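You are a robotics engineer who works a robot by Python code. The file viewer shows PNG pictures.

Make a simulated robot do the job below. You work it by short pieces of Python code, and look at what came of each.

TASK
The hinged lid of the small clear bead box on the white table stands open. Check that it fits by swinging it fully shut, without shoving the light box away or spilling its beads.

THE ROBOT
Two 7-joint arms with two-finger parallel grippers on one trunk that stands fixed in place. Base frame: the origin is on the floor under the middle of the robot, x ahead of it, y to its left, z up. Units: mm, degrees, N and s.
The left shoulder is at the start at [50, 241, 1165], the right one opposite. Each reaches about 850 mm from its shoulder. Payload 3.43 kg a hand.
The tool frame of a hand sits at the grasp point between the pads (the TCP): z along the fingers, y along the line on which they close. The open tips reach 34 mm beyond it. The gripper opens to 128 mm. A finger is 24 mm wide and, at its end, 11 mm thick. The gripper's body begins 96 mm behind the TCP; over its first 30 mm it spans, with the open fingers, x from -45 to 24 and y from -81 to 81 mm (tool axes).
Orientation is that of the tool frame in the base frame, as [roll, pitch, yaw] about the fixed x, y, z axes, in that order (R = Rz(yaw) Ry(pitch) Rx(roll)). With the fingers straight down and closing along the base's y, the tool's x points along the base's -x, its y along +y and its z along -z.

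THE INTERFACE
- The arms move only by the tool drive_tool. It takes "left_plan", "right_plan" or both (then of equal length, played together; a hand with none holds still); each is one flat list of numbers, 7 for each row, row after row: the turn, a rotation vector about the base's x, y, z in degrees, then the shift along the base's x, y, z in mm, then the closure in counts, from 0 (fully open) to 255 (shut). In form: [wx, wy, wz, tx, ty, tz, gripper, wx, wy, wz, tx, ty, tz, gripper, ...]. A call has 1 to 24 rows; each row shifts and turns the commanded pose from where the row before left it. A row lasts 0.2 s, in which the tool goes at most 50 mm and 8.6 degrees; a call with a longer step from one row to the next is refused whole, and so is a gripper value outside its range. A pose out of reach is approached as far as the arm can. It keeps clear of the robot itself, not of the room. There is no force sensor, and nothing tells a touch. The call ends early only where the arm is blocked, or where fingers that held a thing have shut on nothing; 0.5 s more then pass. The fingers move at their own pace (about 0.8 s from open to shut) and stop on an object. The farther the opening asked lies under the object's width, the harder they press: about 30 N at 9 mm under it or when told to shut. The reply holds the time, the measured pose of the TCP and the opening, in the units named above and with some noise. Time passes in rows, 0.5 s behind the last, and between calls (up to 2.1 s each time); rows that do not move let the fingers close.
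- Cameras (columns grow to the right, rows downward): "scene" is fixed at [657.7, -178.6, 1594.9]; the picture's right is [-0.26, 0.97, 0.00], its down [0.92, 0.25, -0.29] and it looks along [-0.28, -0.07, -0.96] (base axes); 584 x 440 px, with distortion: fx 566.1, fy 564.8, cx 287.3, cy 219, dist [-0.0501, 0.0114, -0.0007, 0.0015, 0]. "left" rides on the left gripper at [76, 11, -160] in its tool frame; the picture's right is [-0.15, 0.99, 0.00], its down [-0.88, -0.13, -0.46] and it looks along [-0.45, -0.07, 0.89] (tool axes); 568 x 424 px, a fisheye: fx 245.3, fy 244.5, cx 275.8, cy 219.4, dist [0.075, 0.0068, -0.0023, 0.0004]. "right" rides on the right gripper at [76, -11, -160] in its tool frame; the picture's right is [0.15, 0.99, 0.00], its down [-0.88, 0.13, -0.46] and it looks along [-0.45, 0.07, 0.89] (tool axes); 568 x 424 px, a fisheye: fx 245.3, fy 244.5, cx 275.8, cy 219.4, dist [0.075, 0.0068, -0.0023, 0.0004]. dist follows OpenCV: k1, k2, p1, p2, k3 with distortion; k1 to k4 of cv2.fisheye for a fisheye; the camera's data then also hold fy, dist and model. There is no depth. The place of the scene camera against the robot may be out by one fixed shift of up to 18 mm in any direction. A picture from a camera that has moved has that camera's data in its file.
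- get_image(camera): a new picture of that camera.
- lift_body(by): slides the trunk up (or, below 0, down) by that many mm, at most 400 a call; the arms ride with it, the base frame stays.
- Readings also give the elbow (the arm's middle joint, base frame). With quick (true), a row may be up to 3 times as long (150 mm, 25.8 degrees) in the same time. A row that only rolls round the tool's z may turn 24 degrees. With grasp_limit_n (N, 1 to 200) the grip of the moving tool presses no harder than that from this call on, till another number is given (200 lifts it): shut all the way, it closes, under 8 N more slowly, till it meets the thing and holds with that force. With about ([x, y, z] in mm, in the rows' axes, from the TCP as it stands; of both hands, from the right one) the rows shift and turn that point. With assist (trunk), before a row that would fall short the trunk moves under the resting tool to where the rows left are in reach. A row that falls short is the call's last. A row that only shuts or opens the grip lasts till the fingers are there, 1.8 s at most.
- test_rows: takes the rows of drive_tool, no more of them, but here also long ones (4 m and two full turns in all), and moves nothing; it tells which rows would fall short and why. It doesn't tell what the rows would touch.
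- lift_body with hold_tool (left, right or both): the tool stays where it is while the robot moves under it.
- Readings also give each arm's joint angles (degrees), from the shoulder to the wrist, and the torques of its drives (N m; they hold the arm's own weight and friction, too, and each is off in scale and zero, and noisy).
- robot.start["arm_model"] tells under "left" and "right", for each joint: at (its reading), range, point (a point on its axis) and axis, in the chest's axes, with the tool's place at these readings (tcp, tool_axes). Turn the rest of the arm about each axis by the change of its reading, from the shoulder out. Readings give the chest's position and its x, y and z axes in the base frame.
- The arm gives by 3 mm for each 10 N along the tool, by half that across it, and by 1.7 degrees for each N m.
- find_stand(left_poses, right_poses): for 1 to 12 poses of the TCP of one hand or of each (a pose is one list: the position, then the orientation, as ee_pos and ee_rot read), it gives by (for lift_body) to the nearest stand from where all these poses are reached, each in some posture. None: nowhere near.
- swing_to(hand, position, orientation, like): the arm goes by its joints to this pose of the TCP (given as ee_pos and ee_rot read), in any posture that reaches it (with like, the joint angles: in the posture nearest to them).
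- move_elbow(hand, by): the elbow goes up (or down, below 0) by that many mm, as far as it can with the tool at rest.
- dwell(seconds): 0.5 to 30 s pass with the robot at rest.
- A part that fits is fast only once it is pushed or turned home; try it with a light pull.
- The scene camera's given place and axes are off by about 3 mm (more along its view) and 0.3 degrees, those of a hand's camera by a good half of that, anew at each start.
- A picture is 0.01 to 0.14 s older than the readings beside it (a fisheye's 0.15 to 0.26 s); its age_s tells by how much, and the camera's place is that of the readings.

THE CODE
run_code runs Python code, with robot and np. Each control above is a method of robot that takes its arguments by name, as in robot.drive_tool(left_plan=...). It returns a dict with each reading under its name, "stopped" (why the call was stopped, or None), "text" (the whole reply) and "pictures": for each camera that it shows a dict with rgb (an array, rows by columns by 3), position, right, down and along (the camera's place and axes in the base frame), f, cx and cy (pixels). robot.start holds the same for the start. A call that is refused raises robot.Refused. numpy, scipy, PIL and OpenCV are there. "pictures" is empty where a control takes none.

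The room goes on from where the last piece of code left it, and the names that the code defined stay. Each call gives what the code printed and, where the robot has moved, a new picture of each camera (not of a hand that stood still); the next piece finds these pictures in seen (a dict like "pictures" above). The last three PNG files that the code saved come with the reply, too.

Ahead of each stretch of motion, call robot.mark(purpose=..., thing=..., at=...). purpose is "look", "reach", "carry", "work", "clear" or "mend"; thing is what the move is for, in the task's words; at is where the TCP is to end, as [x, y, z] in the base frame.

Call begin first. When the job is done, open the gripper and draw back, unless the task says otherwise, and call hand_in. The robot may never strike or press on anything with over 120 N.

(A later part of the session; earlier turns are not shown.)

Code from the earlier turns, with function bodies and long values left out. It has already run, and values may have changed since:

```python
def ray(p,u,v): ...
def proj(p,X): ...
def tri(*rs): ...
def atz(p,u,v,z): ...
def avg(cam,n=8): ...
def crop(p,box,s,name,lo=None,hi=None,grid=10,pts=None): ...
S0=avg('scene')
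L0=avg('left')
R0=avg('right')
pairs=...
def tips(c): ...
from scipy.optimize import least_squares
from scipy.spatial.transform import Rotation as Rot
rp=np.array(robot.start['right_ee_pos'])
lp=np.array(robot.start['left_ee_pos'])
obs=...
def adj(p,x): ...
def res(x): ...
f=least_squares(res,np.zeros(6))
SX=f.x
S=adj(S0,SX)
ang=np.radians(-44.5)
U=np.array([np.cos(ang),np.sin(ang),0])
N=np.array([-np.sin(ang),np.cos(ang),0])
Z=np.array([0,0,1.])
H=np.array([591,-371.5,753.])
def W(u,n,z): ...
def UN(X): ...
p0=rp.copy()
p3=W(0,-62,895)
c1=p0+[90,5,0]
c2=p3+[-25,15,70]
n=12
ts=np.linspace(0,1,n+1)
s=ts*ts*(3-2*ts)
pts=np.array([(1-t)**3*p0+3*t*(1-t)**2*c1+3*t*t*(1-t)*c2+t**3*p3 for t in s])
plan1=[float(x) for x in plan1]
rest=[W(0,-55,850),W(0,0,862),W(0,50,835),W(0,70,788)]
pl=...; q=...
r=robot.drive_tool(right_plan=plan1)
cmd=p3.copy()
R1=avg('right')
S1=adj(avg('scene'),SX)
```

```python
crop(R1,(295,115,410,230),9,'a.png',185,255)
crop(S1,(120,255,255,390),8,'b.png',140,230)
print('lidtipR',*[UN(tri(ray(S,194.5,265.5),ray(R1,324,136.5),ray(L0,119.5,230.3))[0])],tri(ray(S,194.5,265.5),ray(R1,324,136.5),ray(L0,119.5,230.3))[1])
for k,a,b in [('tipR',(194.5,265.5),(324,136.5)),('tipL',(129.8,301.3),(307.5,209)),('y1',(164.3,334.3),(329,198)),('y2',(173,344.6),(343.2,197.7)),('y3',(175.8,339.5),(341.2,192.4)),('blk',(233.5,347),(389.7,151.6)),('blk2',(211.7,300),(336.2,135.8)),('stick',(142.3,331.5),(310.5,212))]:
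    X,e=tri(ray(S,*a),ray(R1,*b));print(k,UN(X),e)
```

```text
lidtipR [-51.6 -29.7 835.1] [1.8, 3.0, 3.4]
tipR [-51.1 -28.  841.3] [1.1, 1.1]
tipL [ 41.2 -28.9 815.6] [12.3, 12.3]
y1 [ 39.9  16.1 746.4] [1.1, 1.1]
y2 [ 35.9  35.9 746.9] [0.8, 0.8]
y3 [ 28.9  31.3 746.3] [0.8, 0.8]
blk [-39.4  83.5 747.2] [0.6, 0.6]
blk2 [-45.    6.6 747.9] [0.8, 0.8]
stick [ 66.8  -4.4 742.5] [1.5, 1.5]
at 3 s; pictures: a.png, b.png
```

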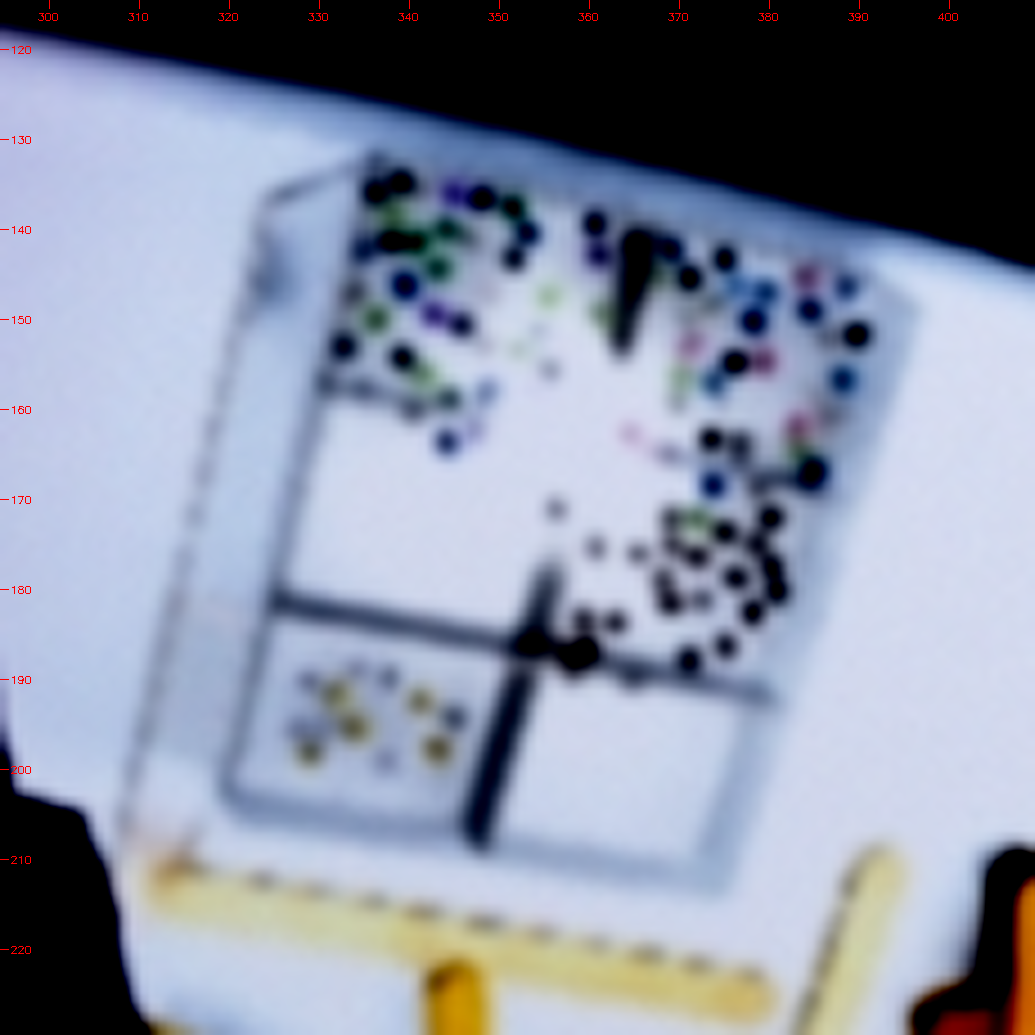

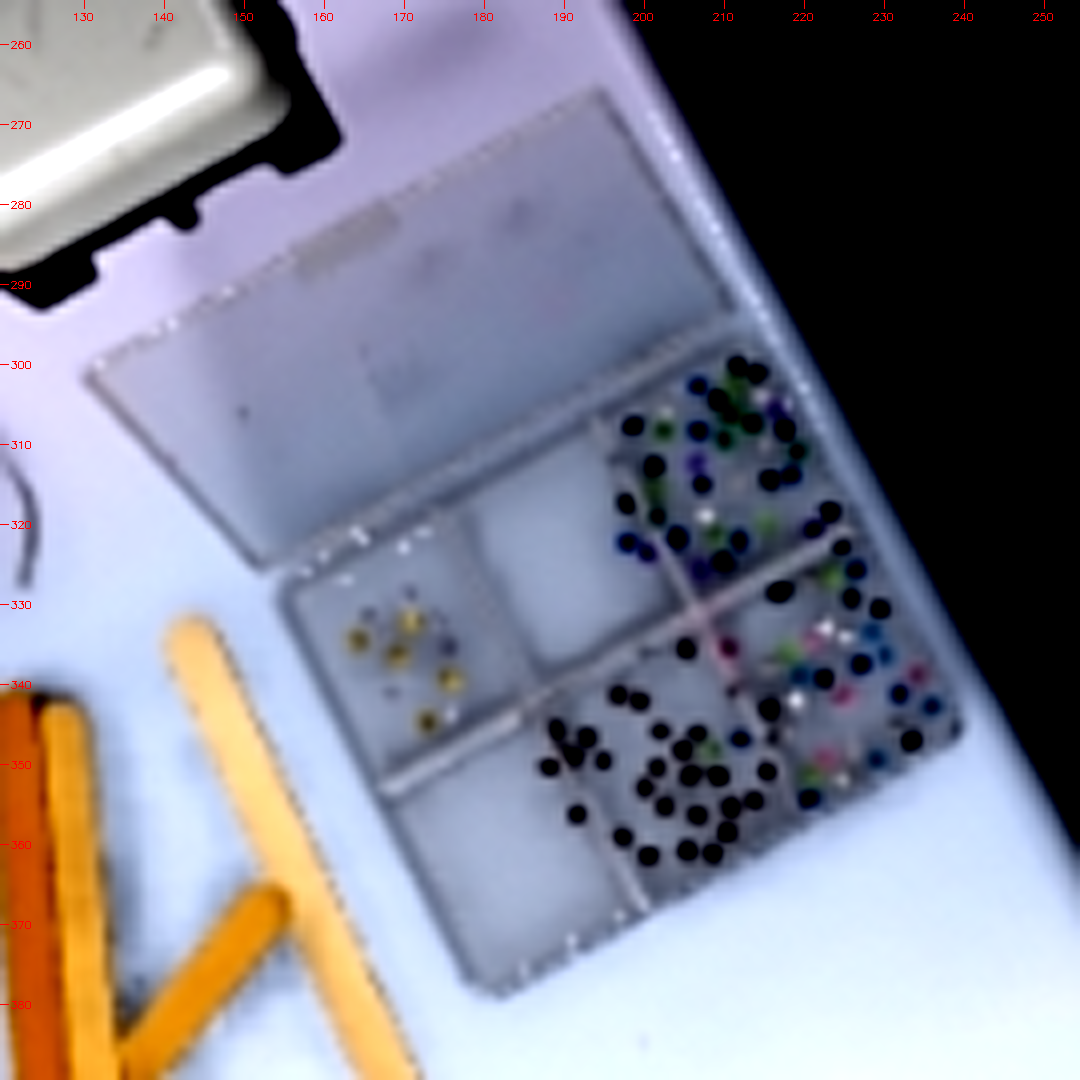

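```python
crop(R1,(10,90,250,280),4,'a.png',60,255)
crop(R1,(290,190,470,295),6,'b.png',60,255)
crop(S1,(40,320,230,440),6,'c.png',60,255)
```

```text
at 3 s; pictures: a.png, b.png, c.png
```

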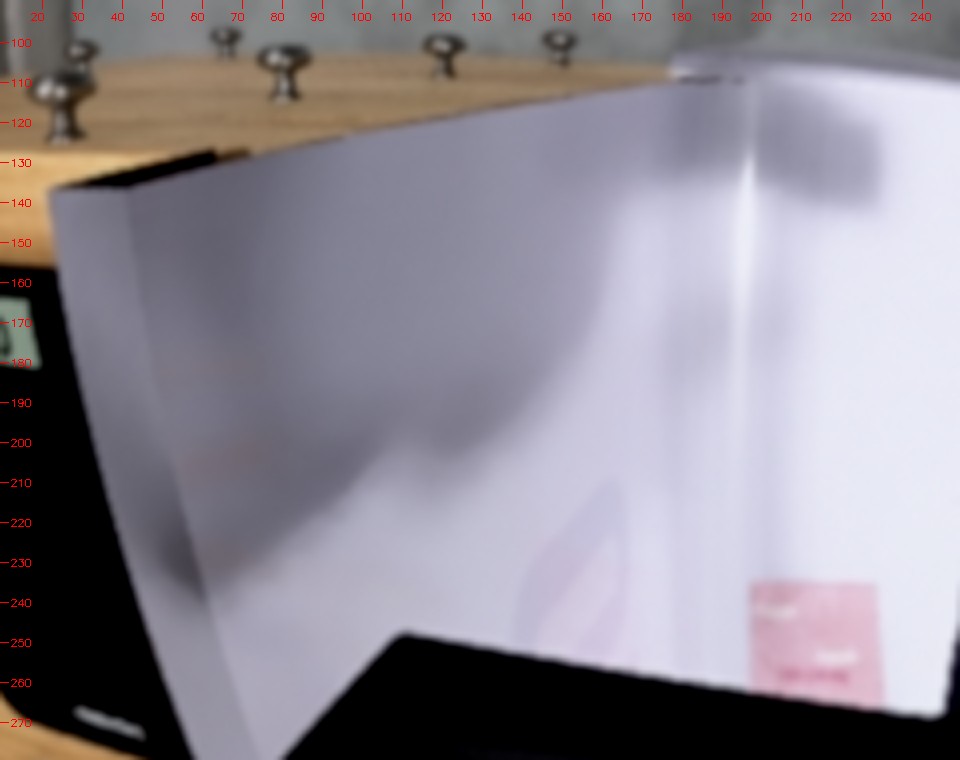

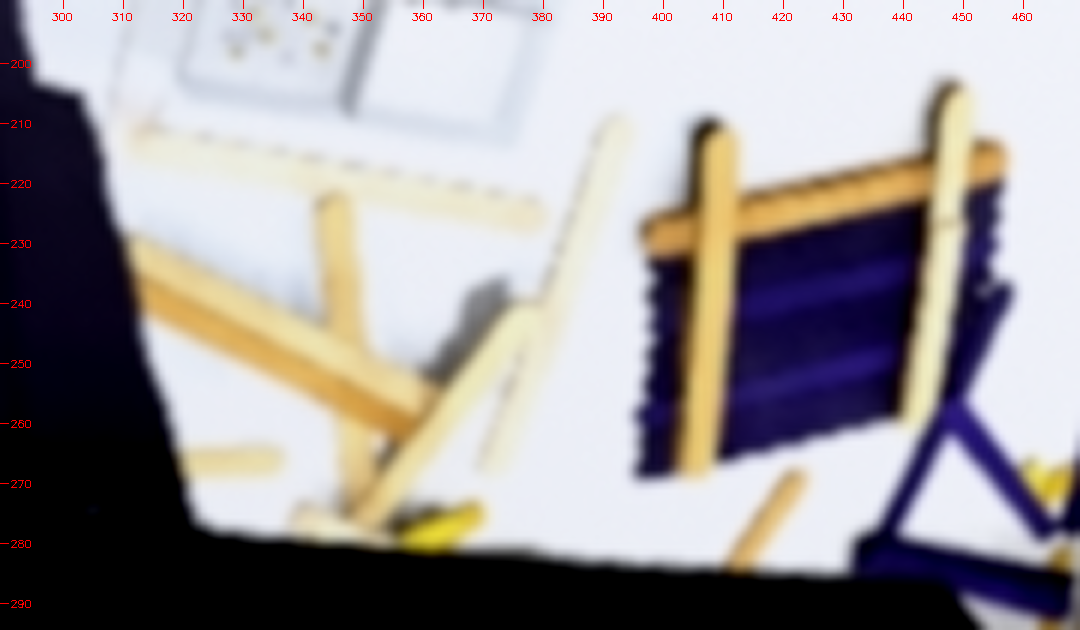

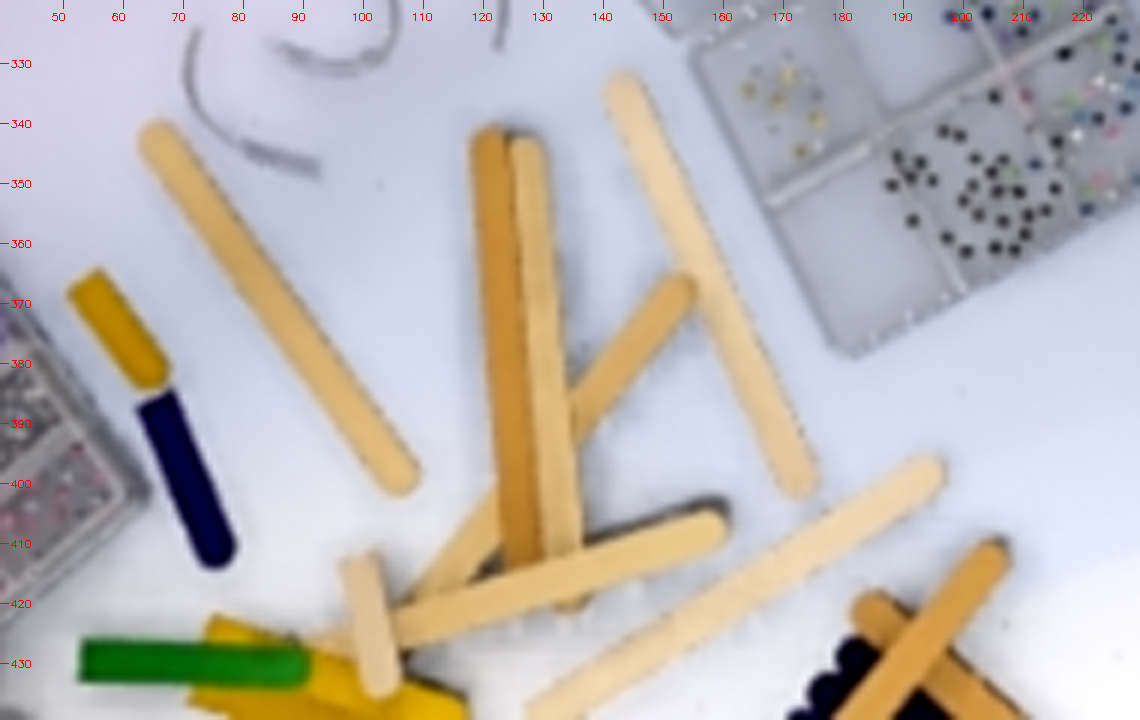

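```python
def adjc(p,x):
    # correction in the camera's own axes
    A=np.stack([p['right'],p['down'],p['along']],1)
    return adj(p,np.r_[A@x[:3],A@x[3:6]])
F={
'pinkA':dict(S=(61.5,261.5),L=(79.7,232.7),R1=(197,235)),
'pinkB':dict(S=(77.5,286),L=(94.5,241),R1=(228.6,235.4)),
'wire1':dict(S=(122.7,327.5),L=(126.3,252.7)),
'wire2':dict(S=(103.5,302),L=(108.8,244.3)),
'back':dict(S=(116.3,125.8),L=(5,212.5),R1=(21.8,137)),
'back2':dict(S=(122,136),L=(11.2,216),R1=(41,136.5)),
'corner':dict(S=(158,186.5),L=(83.5,170.3),R0=(215,182),R1=(176.8,107.5)),
'low':dict(L=(113,155.3),R0=(230.5,162)),
'y1':dict(S=(164.3,334.3),R1=(329,198)),'y2':dict(S=(173,344.6),R1=(343.2,197.7)),'y3':dict(S=(175.8,339.5),R1=(341.2,192.4)),
'blk':dict(S=(233.5,347),R1=(389.7,151.6)),'blk2':dict(S=(211.7,300),R1=(336.2,135.8)),'blk3':dict(S=(191.7,356.2),R1=(371.1,187.9)),'blk4':dict(S=(198.7,307.6),R1=(332.7,153)),
's1':dict(S=(194.3,398.2),R1=(392.4,211.6)),'s2':dict(S=(172.6,399.4),R1=(378,225.6)),'s3':dict(S=(106.3,398.9),R1=(334.3,266)),'s4':dict(S=(152.8,367.8),R1=(345.2,224)),
}
def cams(x): return dict(S=adj(S0,x[:6]),L=adjc(L0,x[6:12]),R0=adjc(R0,x[12:18]),R1=adjc(R1,x[12:18]))
C=cams(np.r_[SX,np.zeros(12)])
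X0=np.array([tri(*[ray(C[c],*uv) for c,uv in f.items()])[0] for f in F.values()])
def boxpts(b):
    hx,hy,hz,yaw,w,l,th=b;a=np.radians(yaw);u=np.array([np.cos(a),np.sin(a),0]);n=np.array([-np.sin(a),np.cos(a),0]);h=np.array([hx,hy,hz]);t=np.radians(th);d=n*np.cos(t)+Z*np.sin(t)
    return dict(hR=h-u*w/2,hL=h+u*w/2,tR=h-u*w/2+l*d,tL=h+u*w/2+l*d,fR=h-u*w/2+l*n,fL=h+u*w/2+l*n)
BO=[('tR','S',(194.7,265.3),.5),('tL','S',(129.5,301.3),.5),('tR','L',(119.5,230.3),.5),('tL','L',(109.5,260.5),1.5),('tR','R1',(323.8,136.3),.6),
('hR','S',(212.2,294),1),('hL','S',(152.7,326.5),1),('hR','L',(148.5,220),1),('hR','R1',(336.5,131.7),1),('hL','R1',(319.5,203),1.5),('fR','S',(241,346.5),1),('fL','S',(180,380.5),1),('fR','R1',(397,148),1),('fL','R1',(375,214.3),1)]
def res(x):
    C=cams(x);r=[]
    for X,uv in obs:r+=list((proj(C['S'],X)[0]-uv)/0.9)
    for X,f in zip(x[25:].reshape(-1,3),F.values()):
        for c,uv in f.items(): r+=list((proj(C[c],X)[0]-uv)/0.5)
    B=boxpts(x[18:25])
    for k,c,uv,sg in BO:r+=list((proj(C[c],B[k])[0]-uv)/sg)
    r+=list(x[:3]/12)+list(x[3:6]/.25)
    for o in(6,12): r+=list(x[o:o+3]/1.6)+list(x[o+3:o+6]/.17)
    return np.array(r)
f=least_squares(res,np.r_[SX,np.zeros(12),591,-371,755,-44.5,100,88,110,X0.ravel()],loss='soft_l1');XX=f.x
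cov=np.linalg.inv(f.jac.T@f.jac)
print(XX[:18].round(2).tolist());print('box',XX[18:25],np.sqrt(np.diag(cov))[18:25]);print(f.fun)
for k,X in zip(F,XX[25:].reshape(-1,3)):print(k,UN(X))
C=cams(XX);B=boxpts(XX[18:25])
crop(R1,(295,115,410,230),9,'a.png',185,255,pts=proj(C['R1'],list(B.values())))
# finger outline in the tool frame
tcp=np.array(r['right_ee_pos'])
for uv in[(267,181),(291,183.5),(258,199),(303.5,205.3),(265,199),(295,203)]:
    o,d=ray(C['R1'],*uv); t=(-12-(o-tcp)@U)/(d@U);X=o+t*d-tcp;print(uv,X@N,X[2])
```

```text
[-2.43, -10.85, -2.12, -0.29, -0.08, 0.03, 0.82, 2.35, 0.28, -0.13, 0.07, -0.03, -1.93, 1.23, 2.12, 0.01, 0.07, -0.12]
box [ 591.8 -371.5  752.5  -45.4   99.2   87.3  110.2] [1.1 1.1 3.2 0.4 0.8 1.3 0.9]
[-0.3  0.7  0.1 -0.6  0.2  0.2 -0.7  0.1  0.3 -0.  -1.  -0.9  0.1  0.4
  1.4 -0.6 -0.1 -0.2 -0.  -0.3  0.3  0.1  0.3  0.5 -1.8 -0.4 -0.  -0.1
  0.1  0.1  0.6  0.4  0.1 -0.8 -0.2  0.3 -0.2 -1.1 -0.2  0.7  0.3 -0.1
 -1.5  0.8  0.3  0.4  0.8 -0.1 -0.7 -0.7  0.1 -0.8 -0.2  0.5  0.4 -0.
 -0.2  0.3 -0.1  0.   0.  -0.1 -0.   0.   0.  -0.  -0.1  0.   0.  -0.1
  0.2 -0.1 -0.   0.1  7.5 -0.2 -0.5  1.6 -0.   0.   0.  -0.  -0.9  0.1
  0.4 -0.8 -0.1  0.   0.  -0.1  0.1  0.  -0.1  0.1  0.3  0.  -0.2  0.3
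  0.2  0.9 -0.  -0.6  0.5  1.  -0.8  0.8 -0.7 -0.   0.6  0.3  0.6  0.4
  1.1 -0.  -1.3 -0.  -1.3  1.1 -0.7 -0.4 -0.4 -0.3  1.1 -1.3  0.7 -0.
 -0.2 -0.9 -0.2 -1.2 -0.3  0.1  0.5  1.5  0.2 -0.7  0.4 -0.2 -1.2  0.8
  1.3  0.   0.4 -0.7]
pinkA [ 132.9 -167.6  736.7]
pinkB [ 126.7 -118.7  736.3]
wire1 [ 91.8 -23.8 744. ]
wire2 [100.8 -74.1 742.2]
back [ -52.6 -200.5  960.4]
back2 [ -52.8 -186.1  959.4]
corner [ -53.2 -200.1  738.8]
low [ -61.5 -200.6  617.8]
y1 [ 42.1  15.8 742.5]
y2 [ 38.   35.7 743. ]
y3 [ 31.   31.1 742.3]
blk [-37.8  83.7 742.6]
blk2 [-43.3   6.1 742.7]
blk3 [ 16.   68.2 751. ]
blk4 [-20.7   6.4 743. ]
s1 [ 47.2 118.7 741.2]
s2 [ 75.1 104.5 739. ]
s3 [159.   55.7 739.1]
s4 [ 79.3  50.5 741.1]
(267, 181) -10.02350116832012 -23.55766078689851
(291, 183.5) 8.999856092732957 -25.71498785059498
(258, 199) -14.361887878690998 14.767588815120916
(303.5, 205.3) 14.97467074153623 14.929152790071726
(265, 199) -9.954289510983472 13.236390334618477
(295, 203) 9.54753097399261 13.081888495338603
at 3 s; pictures: a.png
```

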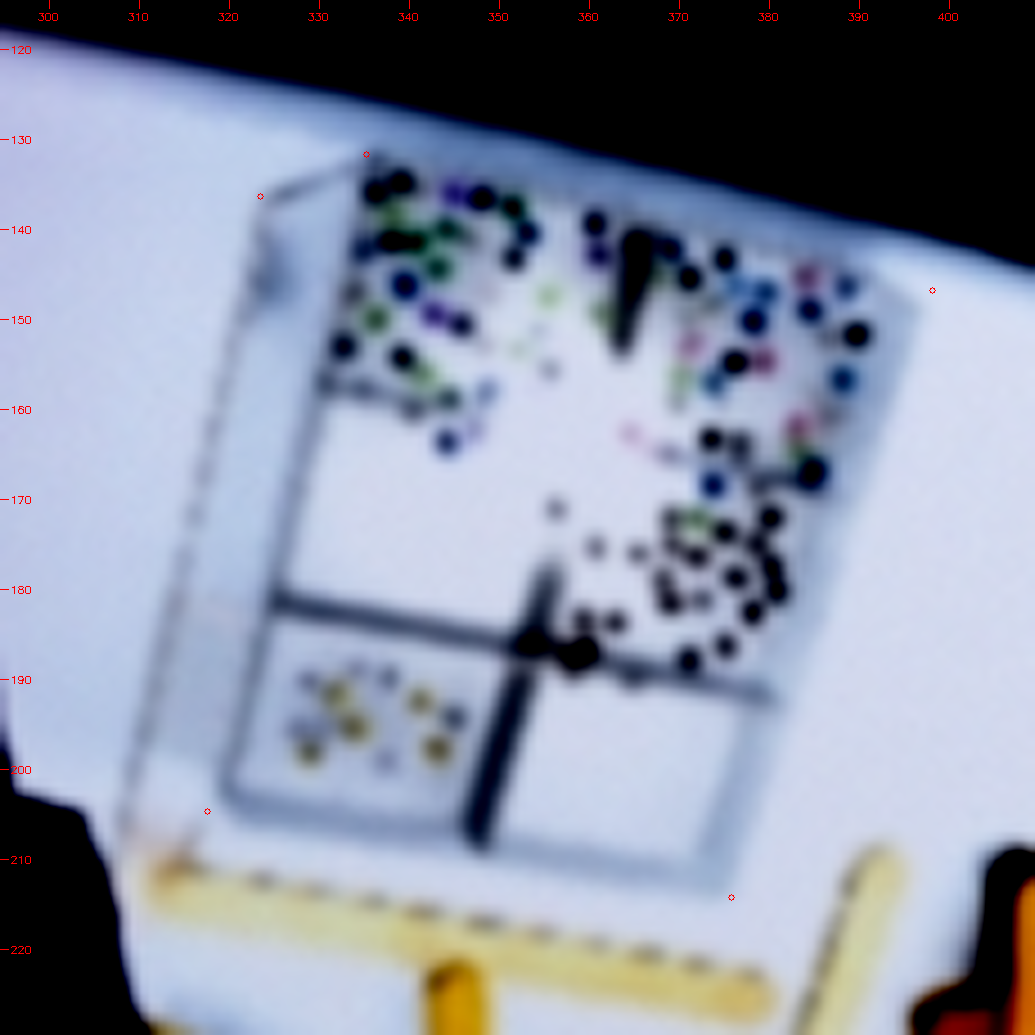

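```python
ang=np.radians(-45.2)
U=np.array([np.cos(ang),np.sin(ang),0]);N=np.array([-np.sin(ang),np.cos(ang),0]);H=np.array([591.8,-371.5,753.])
def go(pts,grip=255):
    global cmd
    pl=[];q=cmd
    for p in pts:
        pl+=[0,0,0,*map(float,p-q),grip];q=p
    r=robot.drive_tool(right_plan=pl);cmd=q.copy()
    print(r['stopped'],'tcp',UN(r['right_ee_pos']),'cmd',UN(cmd),r['right_ee_rot'],'elbow',r['right_elbow'],r['right_joint torques'])
    return r
path=[(-61.5,892),(-60,884),(-58,873),(-55,863),(-51,857),(-46,855),(-41,855),(-36,856.5),(-31,858),(-26,859)]
robot.mark(purpose="work",thing="hinged lid of the bead box",at=[float(x) for x in W(0,*path[-1])])
r=go([W(0,*p) for p in path])
R2=adjc(avg('right'),XX[12:18]);S2=adj(avg('scene'),XX[:6])
crop(R2,(265,115,400,240),8,'a.png',170,255,pts=proj(R2,list(B.values())))
crop(S2,(120,255,255,390),8,'b.png',120,230,pts=proj(S2,list(B.values())))
```

```text
None tcp [  1.4 -26.6 857.2] cmd [  0. -26. 859.] [-179.7, 0.1, 135.5] elbow [276.2, -439.2, 1081.6] [11.6, 4.79, 6.36, 1.96, 0.05, 0.09, -0.02]
at 5 s; pictures: scene, right, a.png, b.png
```

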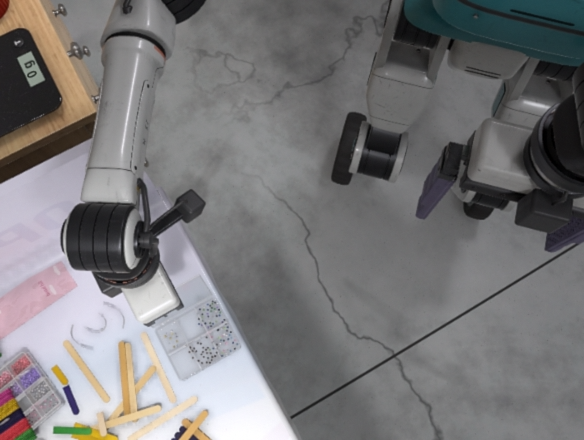

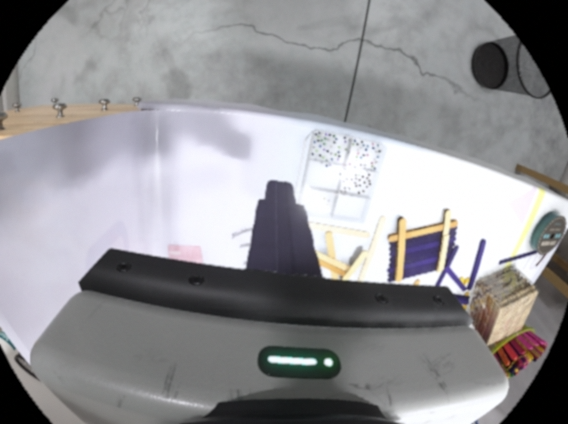

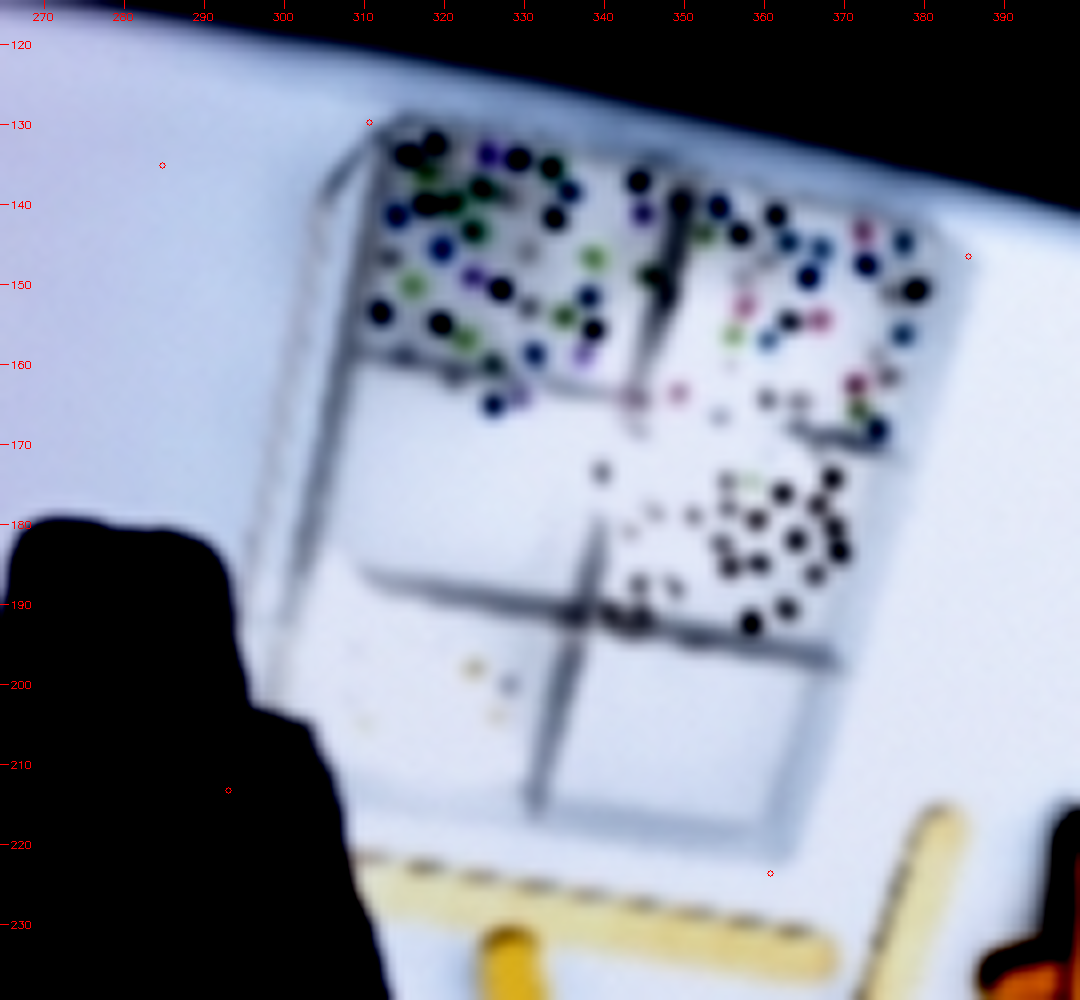

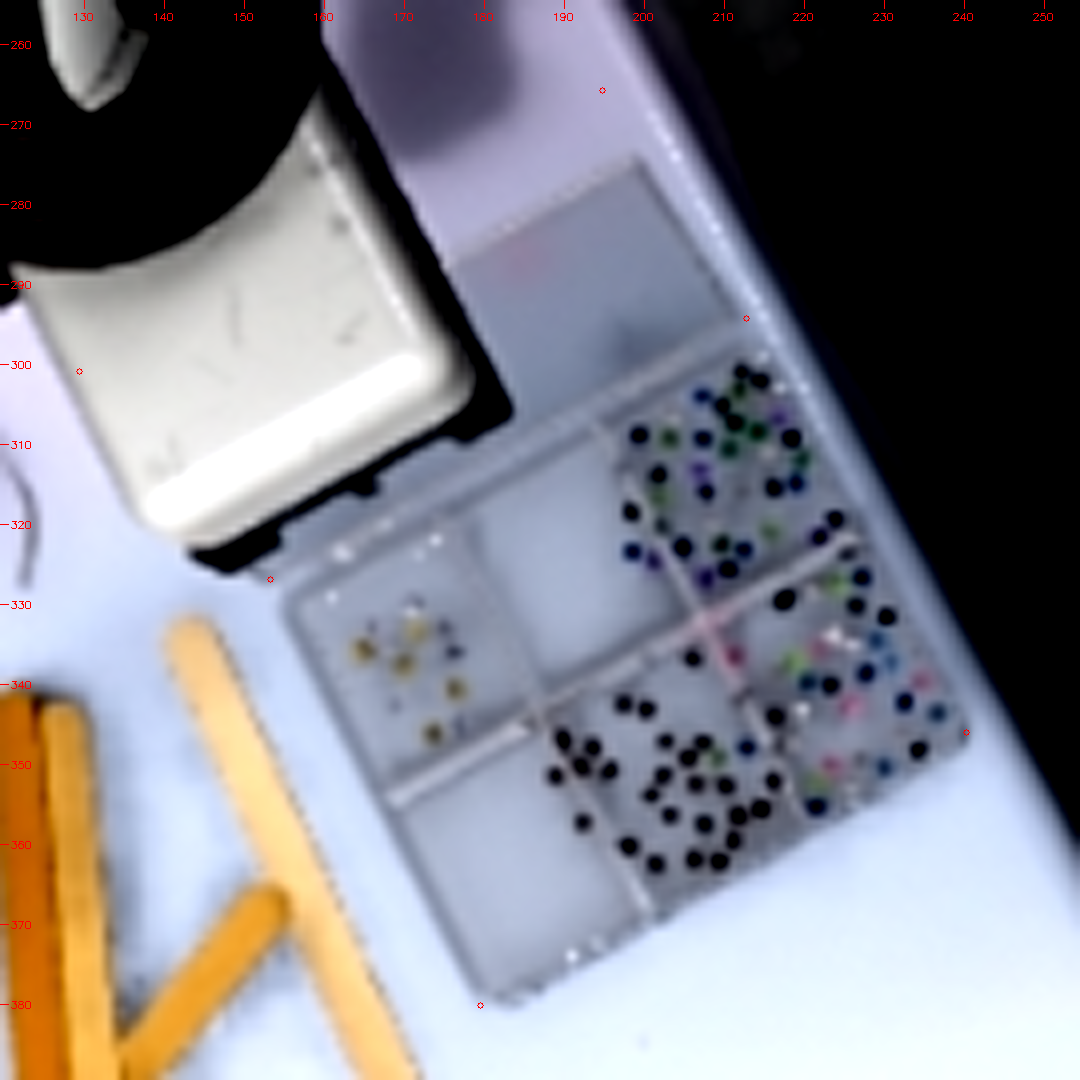

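```python
def blob(p,uv,rad=2):
    g=np.asarray(p['rgb'],float).mean(2);u,v=uv
    for it in range(8):
        yy,xx=np.mgrid[int(round(v))-3:int(round(v))+4,int(round(u))-3:int(round(u))+4]
        a=g[yy,xx];w=np.clip(np.percentile(a,70)-a,0,None)**2*np.exp(-((xx-u)**2+(yy-v)**2)/(2*1.3**2))
        u,v=(w*xx).sum()/w.sum(),(w*yy).sum()/w.sum()
    return np.array([u,v])
Sa=C['S']
beads=[(233.5,347),(211.7,300),(198.7,307.6),(191.7,356.2),(205.3,335.5),(200.6,361.4),(201.3,312.6),(229.5,330.5)]
for b in beads:
    a=blob(Sa,b);c=blob(S2,np.array(b)+[.7,1.1]);print(a,(c-a).round(2).tolist(),(UN(atz(S2,*c,743))-UN(atz(Sa,*a,743))).round(2).tolist())
X,e=tri(ray(S2,199.3,273.7),ray(R2,304.3,139));print('lid tip',UN(X),e,'was',UN(B['tR']))
for s_,h_ in[((234.3,348.2),(379,150.7)),((212.2,301),(315.3,133.8)),((199.4,308.9),(312.2,153.5)),((192.4,357.3),(358.4,192.4))]:
    X,e=tri(ray(S2,*blob(S2,s_)),ray(R2,*blob(R2,h_)));print(UN(X),e)
for k in['blk','blk2','blk4']:
    print(k,UN(tri(ray(Sa,*blob(Sa,F[k]['S'])),ray(C['R1'],*blob(R1,F[k]['R1'])))[0]))
```

```text
[233.5 347.1] [0.83, 1.16] [-0.27, 2.09, 0.0]
[212.9 300.8] [0.42, 1.14] [0.24, 1.85, 0.0]
[198.7 307.8] [0.77, 1.16] [-0.21, 2.12, 0.0]
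[191.7 356.3] [0.72, 0.98] [-0.28, 1.78, 0.0]
[205.3 335.6] [0.89, 1.14] [-0.38, 2.13, 0.0]
[200.6 361.5] [0.83, 1.02] [-0.39, 1.9, 0.0]
[201.2 312.9] [0.61, 1.06] [-0.07, 1.86, 0.0]
[229.4 330.7] [0.85, 0.99] [-0.42, 1.92, 0.0]
lid tip [-50.1 -16.1 839. ] [0.2, 0.2] was [-49.7 -30.  834.5]
[-40.8  85.  743.4] [1.0, 1.0]
[-44.9   8.6 741.5] [0.4, 0.4]
[-22.2   8.2 743.2] [0.7, 0.7]
[ 14.4  69.1 754.6] [4.5, 4.5]
blk [-39.3  82.7 742.6]
blk2 [-44.8   6.8 742.1]
blk4 [-21.2   5.7 742.4]
at 5 s; pictures: none, as the robot has not moved
```

```python
def arc(th,R,hn=2.):
    t=np.radians(th);return (hn+R*np.cos(t)-9.5-np.sin(t),753+R*np.sin(t)+35.5+np.cos(t))
path=[(-23.5,858.9),(-20.5,858.8),(-17.5,858.6),(-14.5,858.4),(-11.5,858.2)]+[arc(t,69.5-(90-t)*0.12) for t in np.arange(90,68,-3)]
print(np.array(path))
robot.mark(purpose="work",thing="hinged lid of the bead box",at=[float(x) for x in W(0,*path[-1])])
r=go([W(0,*p) for p in path])
R3=adjc(avg('right'),XX[12:18]);S3=adj(avg('scene'),XX[:6])
crop(R3,(235,110,370,240),8,'a.png',150,255,pts=proj(R3,list(B.values())))
crop(S3,(120,255,255,390),8,'b.png',120,230,pts=proj(S3,list(B.values())))
```

```text
[[-23.5 858.9]
 [-20.5 858.8]
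 [-17.5 858.6]
 [-14.5 858.4]
 [-11.5 858.2]
 [ -8.5 858. ]
 [ -4.9 857.6]
 [ -1.3 857. ]
 [  2.2 856.2]
 [  5.7 855.3]
 [  9.1 854.2]
 [ 12.4 852.9]
 [ 15.6 851.4]]
None tcp [ -0.4  15.3 849.4] cmd [ -0.   15.6 851.4] [-179.7, 0.1, 135.3] elbow [301.1, -402.7, 1086.3] [12.75, 2.67, 5.34, 1.79, -0.01, -0.01, -0.1]
at 8 s; pictures: scene, right, a.png, b.png
```

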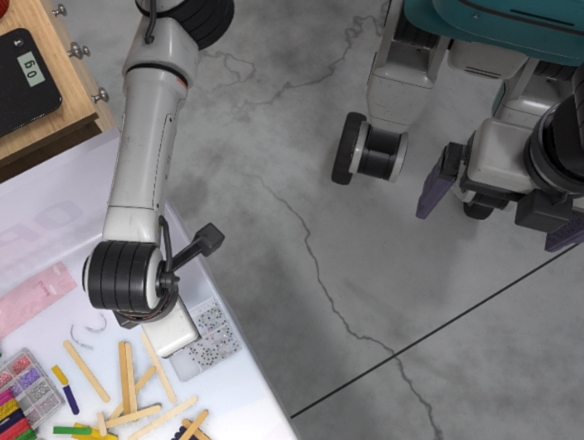

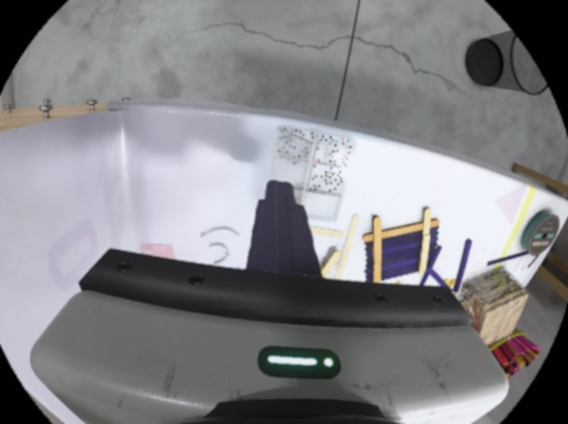

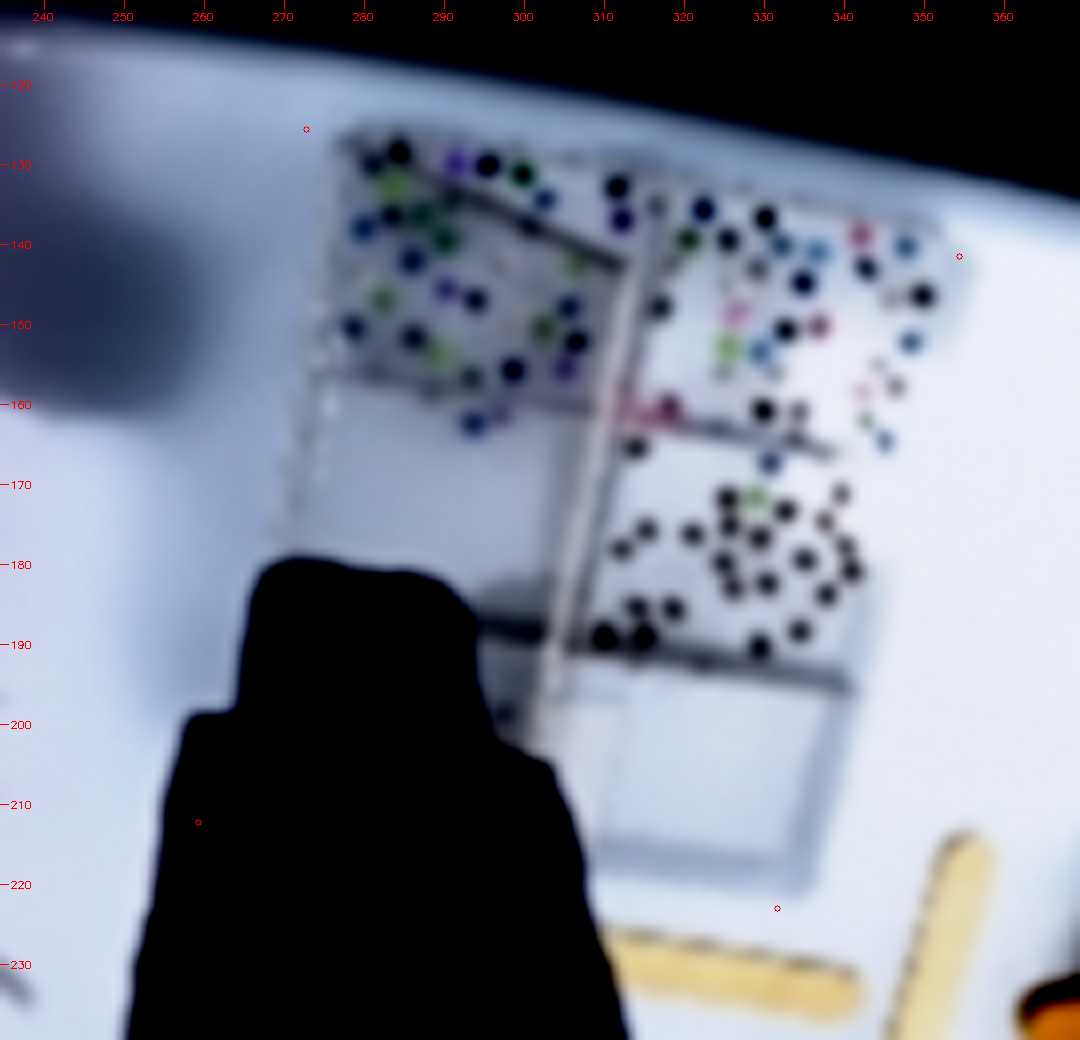

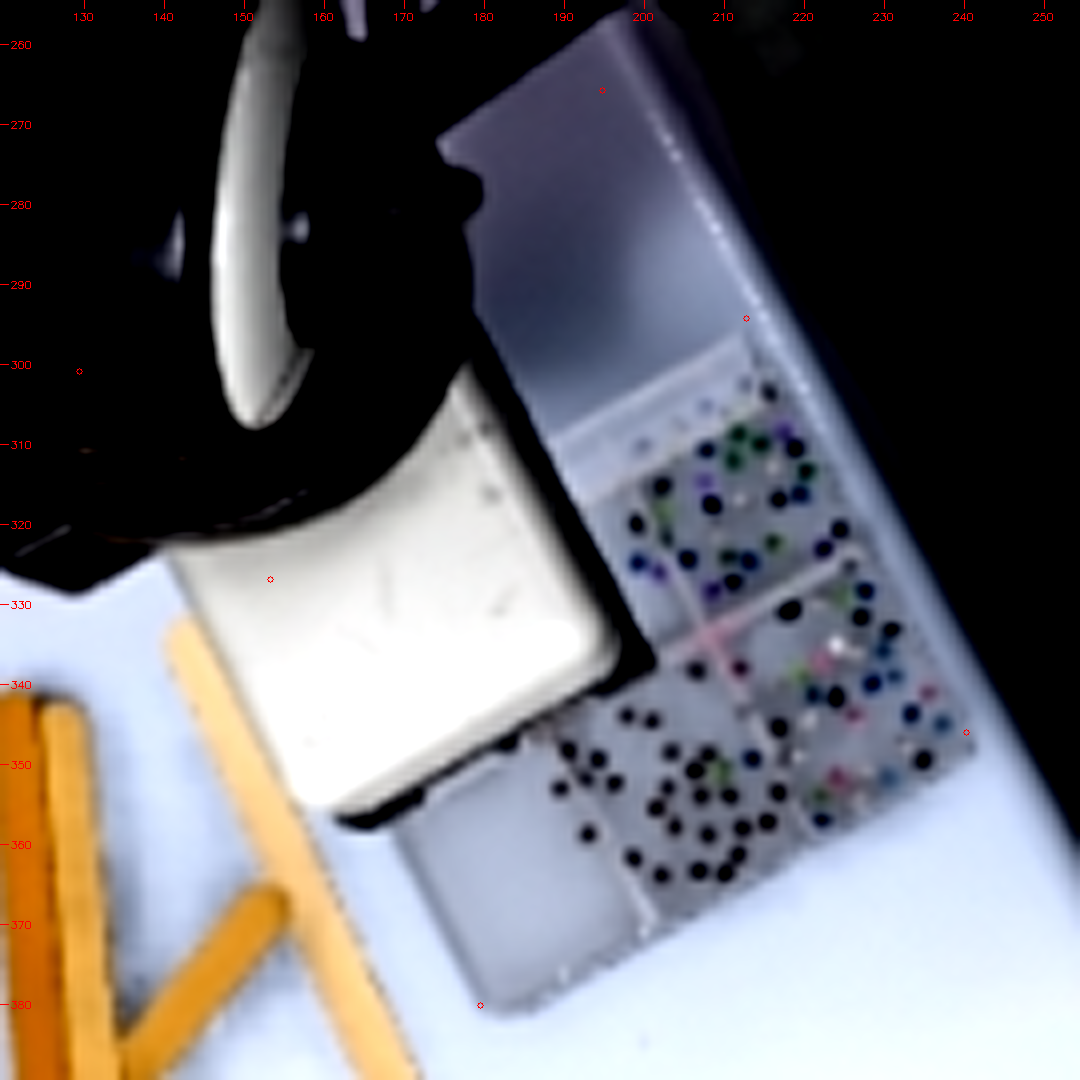

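```python
bb=[(233.5,347),(191.7,356.2),(205.3,335.5),(200.6,361.4),(229.5,330.5)]
for b in bb:
    a=blob(Sa,b);c=blob(S3,np.array(b)+[1.3,2.5]);print(a,(c-a).round(2).tolist(),(UN(atz(S3,*c,743))-UN(atz(Sa,*a,743))).round(2).tolist())
X,e=tri(ray(S3,215.3,305),ray(R3,313.5,142.8));print('lid tip',UN(X),e)
for s_,h_ in[((235,349.5),(349.9,146.4)),((193,358.7),(329.5,190.3)),((208.5,317.5),(294,147)),((224.5,320.5),(311.7,132.8))]:
    X,e=tri(ray(S3,*blob(S3,s_)),ray(R3,*blob(R3,h_)));print(UN(X),e)
for s_,h_ in[((194.3,398.2),(355.3,216.7)),((172.6,399.4),(339,234))]:
    X,e=tri(ray(S3,*s_),ray(R3,*h_));print(UN(X),e)
print(UN(tri(ray(C['R1'],392.4,211.6),ray(R3,355.3,216.7))[0]))
for z in (750,755,760):print(z,UN(atz(R3,276.5,126.5,z)),UN(atz(S3,212.7,295.8,z)),UN(atz(R3,335.5,222,z)),UN(atz(S3,181.3,383,z)))
```

```text
[233.5 347.1] [1.45, 2.47] [-0.17, 4.2, 0.0]
[191.7 356.3] [1.35, 2.49] [-0.1, 4.18, 0.0]
[205.3 335.6] [1.39, 2.68] [0.01, 4.51, 0.0]
[200.6 361.5] [1.62, 2.45] [-0.46, 4.28, 0.0]
[229.4 330.7] [1.29, 2.8] [0.26, 4.57, 0.0]
lid tip [-49.6  31.  830.8] [0.5, 0.5]
[-40.7  87.  742. ] [1.1, 1.1]
[ 14.8  71.9 752.7] [4.8, 4.8]
[-28.1  26.1 739.8] [1.0, 1.0]
[-46.7  42.3 741.1] [1.2, 1.2]
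[ 43.9 119.3 738.7] [1.1, 1.1]
[ 72.4 105.5 737.6] [1.2, 1.2]
[ 48. 124. 731.]
750 [-49.2   4.  750. ] [-48.4   1.6 750. ] [ 48.9  92.2 750. ] [ 49.9  91.5 750. ]
755 [-49.7   3.9 755. ] [-48.6   2.6 755. ] [ 46.6  90.4 755. ] [ 49.1  92.  755. ]
760 [-50.2   3.8 760. ] [-48.8   3.6 760. ] [ 44.2  88.7 760. ] [ 48.3  92.4 760. ]
at 8 s; pictures: none, as the robot has not moved
```

```python
ths=list(np.arange(68.5,8,-3.5))+[6.5,5]
path=[arc(t,np.interp(t,[0,38,72],[62,62.3,66.3]),4.5) for t in ths]
print(len(path),np.array(path))
robot.mark(purpose="work",thing="hinged lid of the bead box",at=[float(x) for x in W(0,*path[-1])])
r=go([W(0,*p) for p in path])
R4=adjc(avg('right'),XX[12:18]);S4=adj(avg('scene'),XX[:6])
crop(R4,(205,115,350,260),7,'a.png',100,255)
crop(S4,(140,265,275,400),8,'b.png',90,230)
```

```text
20 [[ 18.2 850.2]
 [ 21.8 848.3]
 [ 25.2 846.2]
 [ 28.4 843.9]
 [ 31.5 841.4]
 [ 34.4 838.7]
 [ 37.1 835.9]
 [ 39.6 833. ]
 [ 41.9 829.9]
 [ 44.1 826.8]
 [ 46.4 823.7]
 [ 48.4 820.5]
 [ 50.2 817.2]
 [ 51.8 813.7]
 [ 53.3 810.2]
 [ 54.4 806.6]
 [ 55.4 802.9]
 [ 56.2 799.2]
 [ 56.5 796.5]
 [ 56.7 794.9]]
None tcp [ -0.6  56.4 795.6] cmd [ -0.   56.7 794.9] [-179.8, 0.1, 135.6] elbow [333.8, -332.8, 1080.8] [13.03, 2.45, 2.94, 2.38, -0.06, 0.0, -0.01]
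at 13 s; pictures: scene, right, a.png, b.png
```

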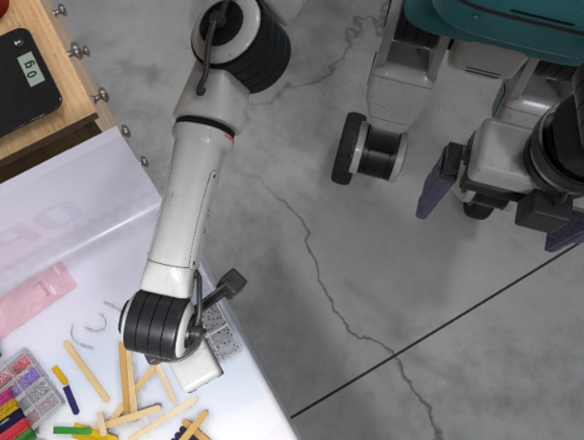

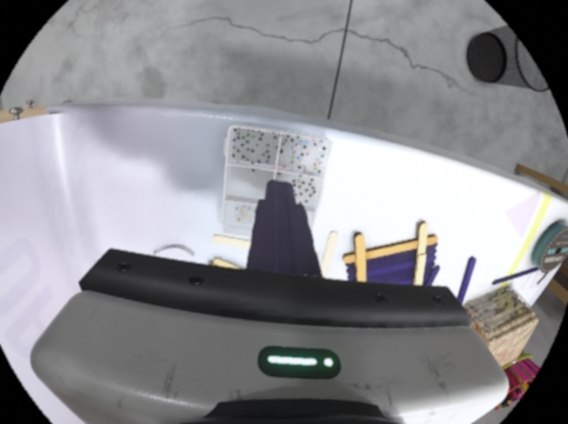

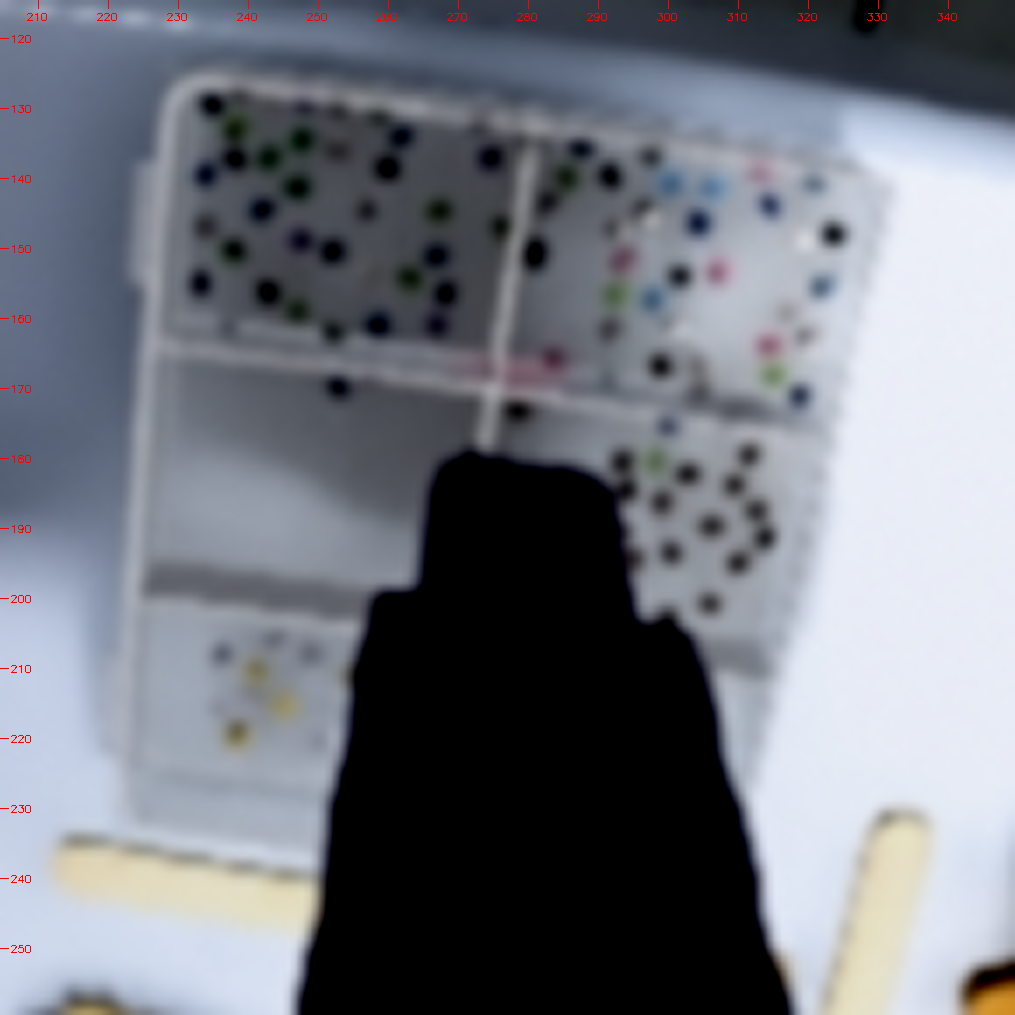

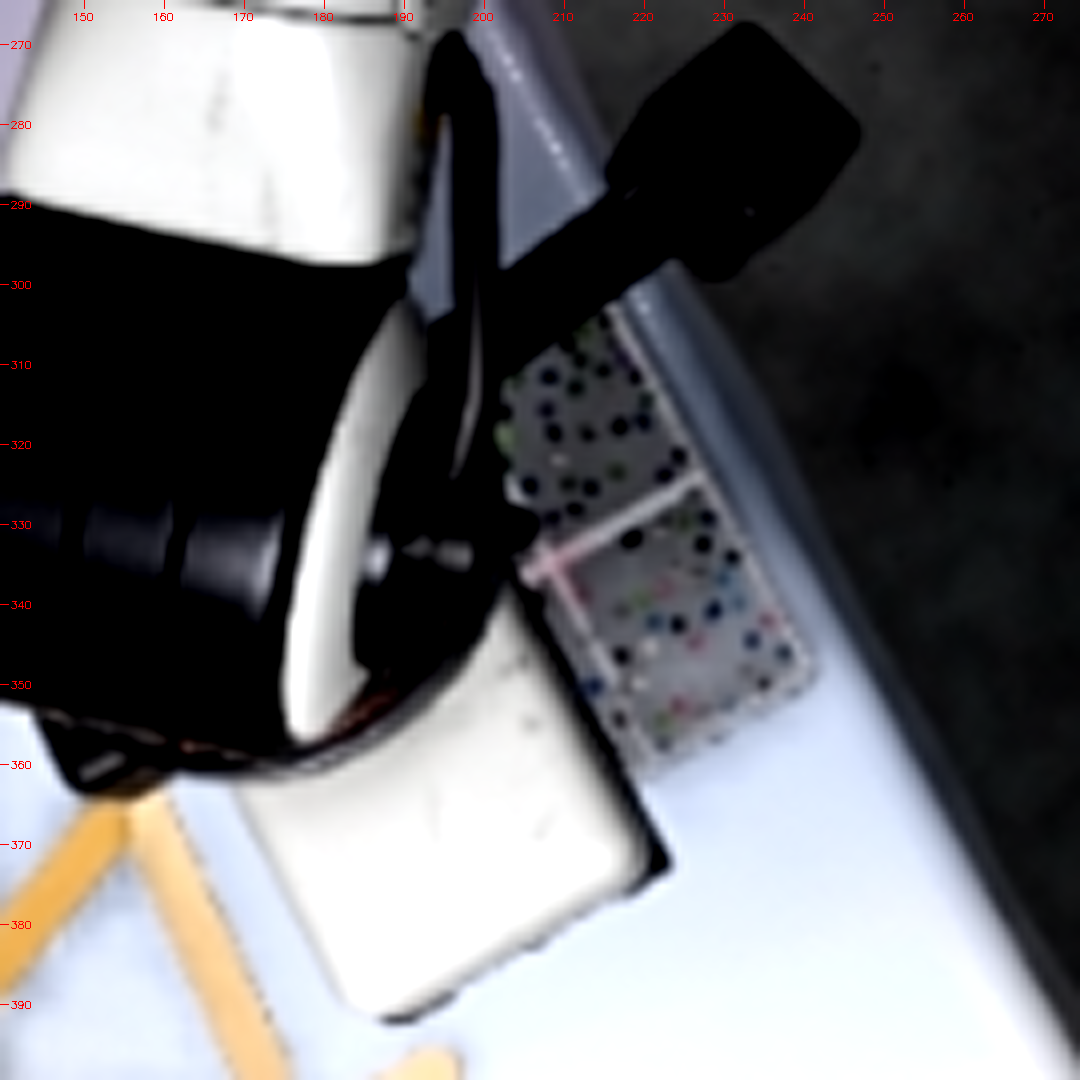

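```python
R4=adjc(avg('right',16),XX[12:18])
crop(R4,(285,120,345,240),9,'a.png',150,255)
L4=adjc(avg('left',12),XX[6:12])
crop(L4,(100,185,200,275),10,'b.png',40,255,pts=proj(L4,[W(u,n,753) for u in(-50,50) for n in (5,92)]+[W(0,56.4,761.6)]))
print(UN(R4['position']))
for nm,a,b,c in[('blk',(235,350),(323.6,148),None),('b2',(218.5,331.7),(281,150.7),None),('b3',(224.2,342.5),(301.7,153.9),None),('b4',(208.8,318.5),(252.1,150.4),None)]:
    X,e=tri(ray(S4,*blob(S4,a)),ray(R4,*blob(R4,b)));print(nm,UN(X),e)
for z in (748,752,756,760,765):
    print(z,[UN(atz(R4,*uv,z))[:2] for uv in[(227.2,150),(223.5,200),(326.5,160),(319.3,200),(255,128.5),(310,135.3),(235,233.7)]],[UN(atz(S4,*uv,z))[:2] for uv in[(222,313.5),(236,339),(232,355.7)]])
```

```text
[-73.7  42.2 954.2]
blk [-40.8  87.3 745.2] [1.5, 1.5]
b2 [-31.   52.1 737. ] [1.0, 1.0]
b3 [-31.4  70.3 739.5] [1.2, 1.2]
b4 [-26.8  26.2 732.5] [0.7, 0.7]
748 [array([-27.9,   6.9]), array([18.9,  7.4]), array([-32.9,  92. ]), array([ 4.8, 94.2]), array([-49.2,  27.9]), array([-51.1,  73.6]), array([53.1, 21. ])] [array([-48.1,  31.5]), array([-48.5,  74.8]), array([-32. ,  93.2])]
752 [array([-28.8,   7.5]), array([17.1,  8.1]), array([-33.7,  91. ]), array([ 3.2, 93.2]), array([-49.7,  28.2]), array([-51.5,  72.9]), array([50.6, 21.5])] [array([-48.3,  32.2]), array([-48.7,  75.3]), array([-32.3,  93.5])]
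756 [array([-29.7,   8.2]), array([15.3,  8.7]), array([-34.5,  90. ]), array([ 1.7, 92.2]), array([-50.2,  28.5]), array([-52. ,  72.3]), array([48.2, 21.9])] [array([-48.4,  32.9]), array([-48.9,  75.7]), array([-32.5,  93.9])]
760 [array([-30.6,   8.9]), array([13.5,  9.4]), array([-35.3,  89.1]), array([ 0.2, 91.2]), array([-50.7,  28.7]), array([-52.4,  71.7]), array([45.7, 22.3])] [array([-48.6,  33.5]), array([-49. ,  76.2]), array([-32.8,  94.3])]
765 [array([-31.7,   9.8]), array([11.2, 10.3]), array([-36.3,  87.9]), array([-1.7, 89.9]), array([-51.2,  29.1]), array([-53.,  71.]), array([42.6, 22.8])] [array([-48.8,  34.4]), array([-49.2,  76.8]), array([-33.1,  94.8])]
at 13 s; pictures: a.png, b.png
```

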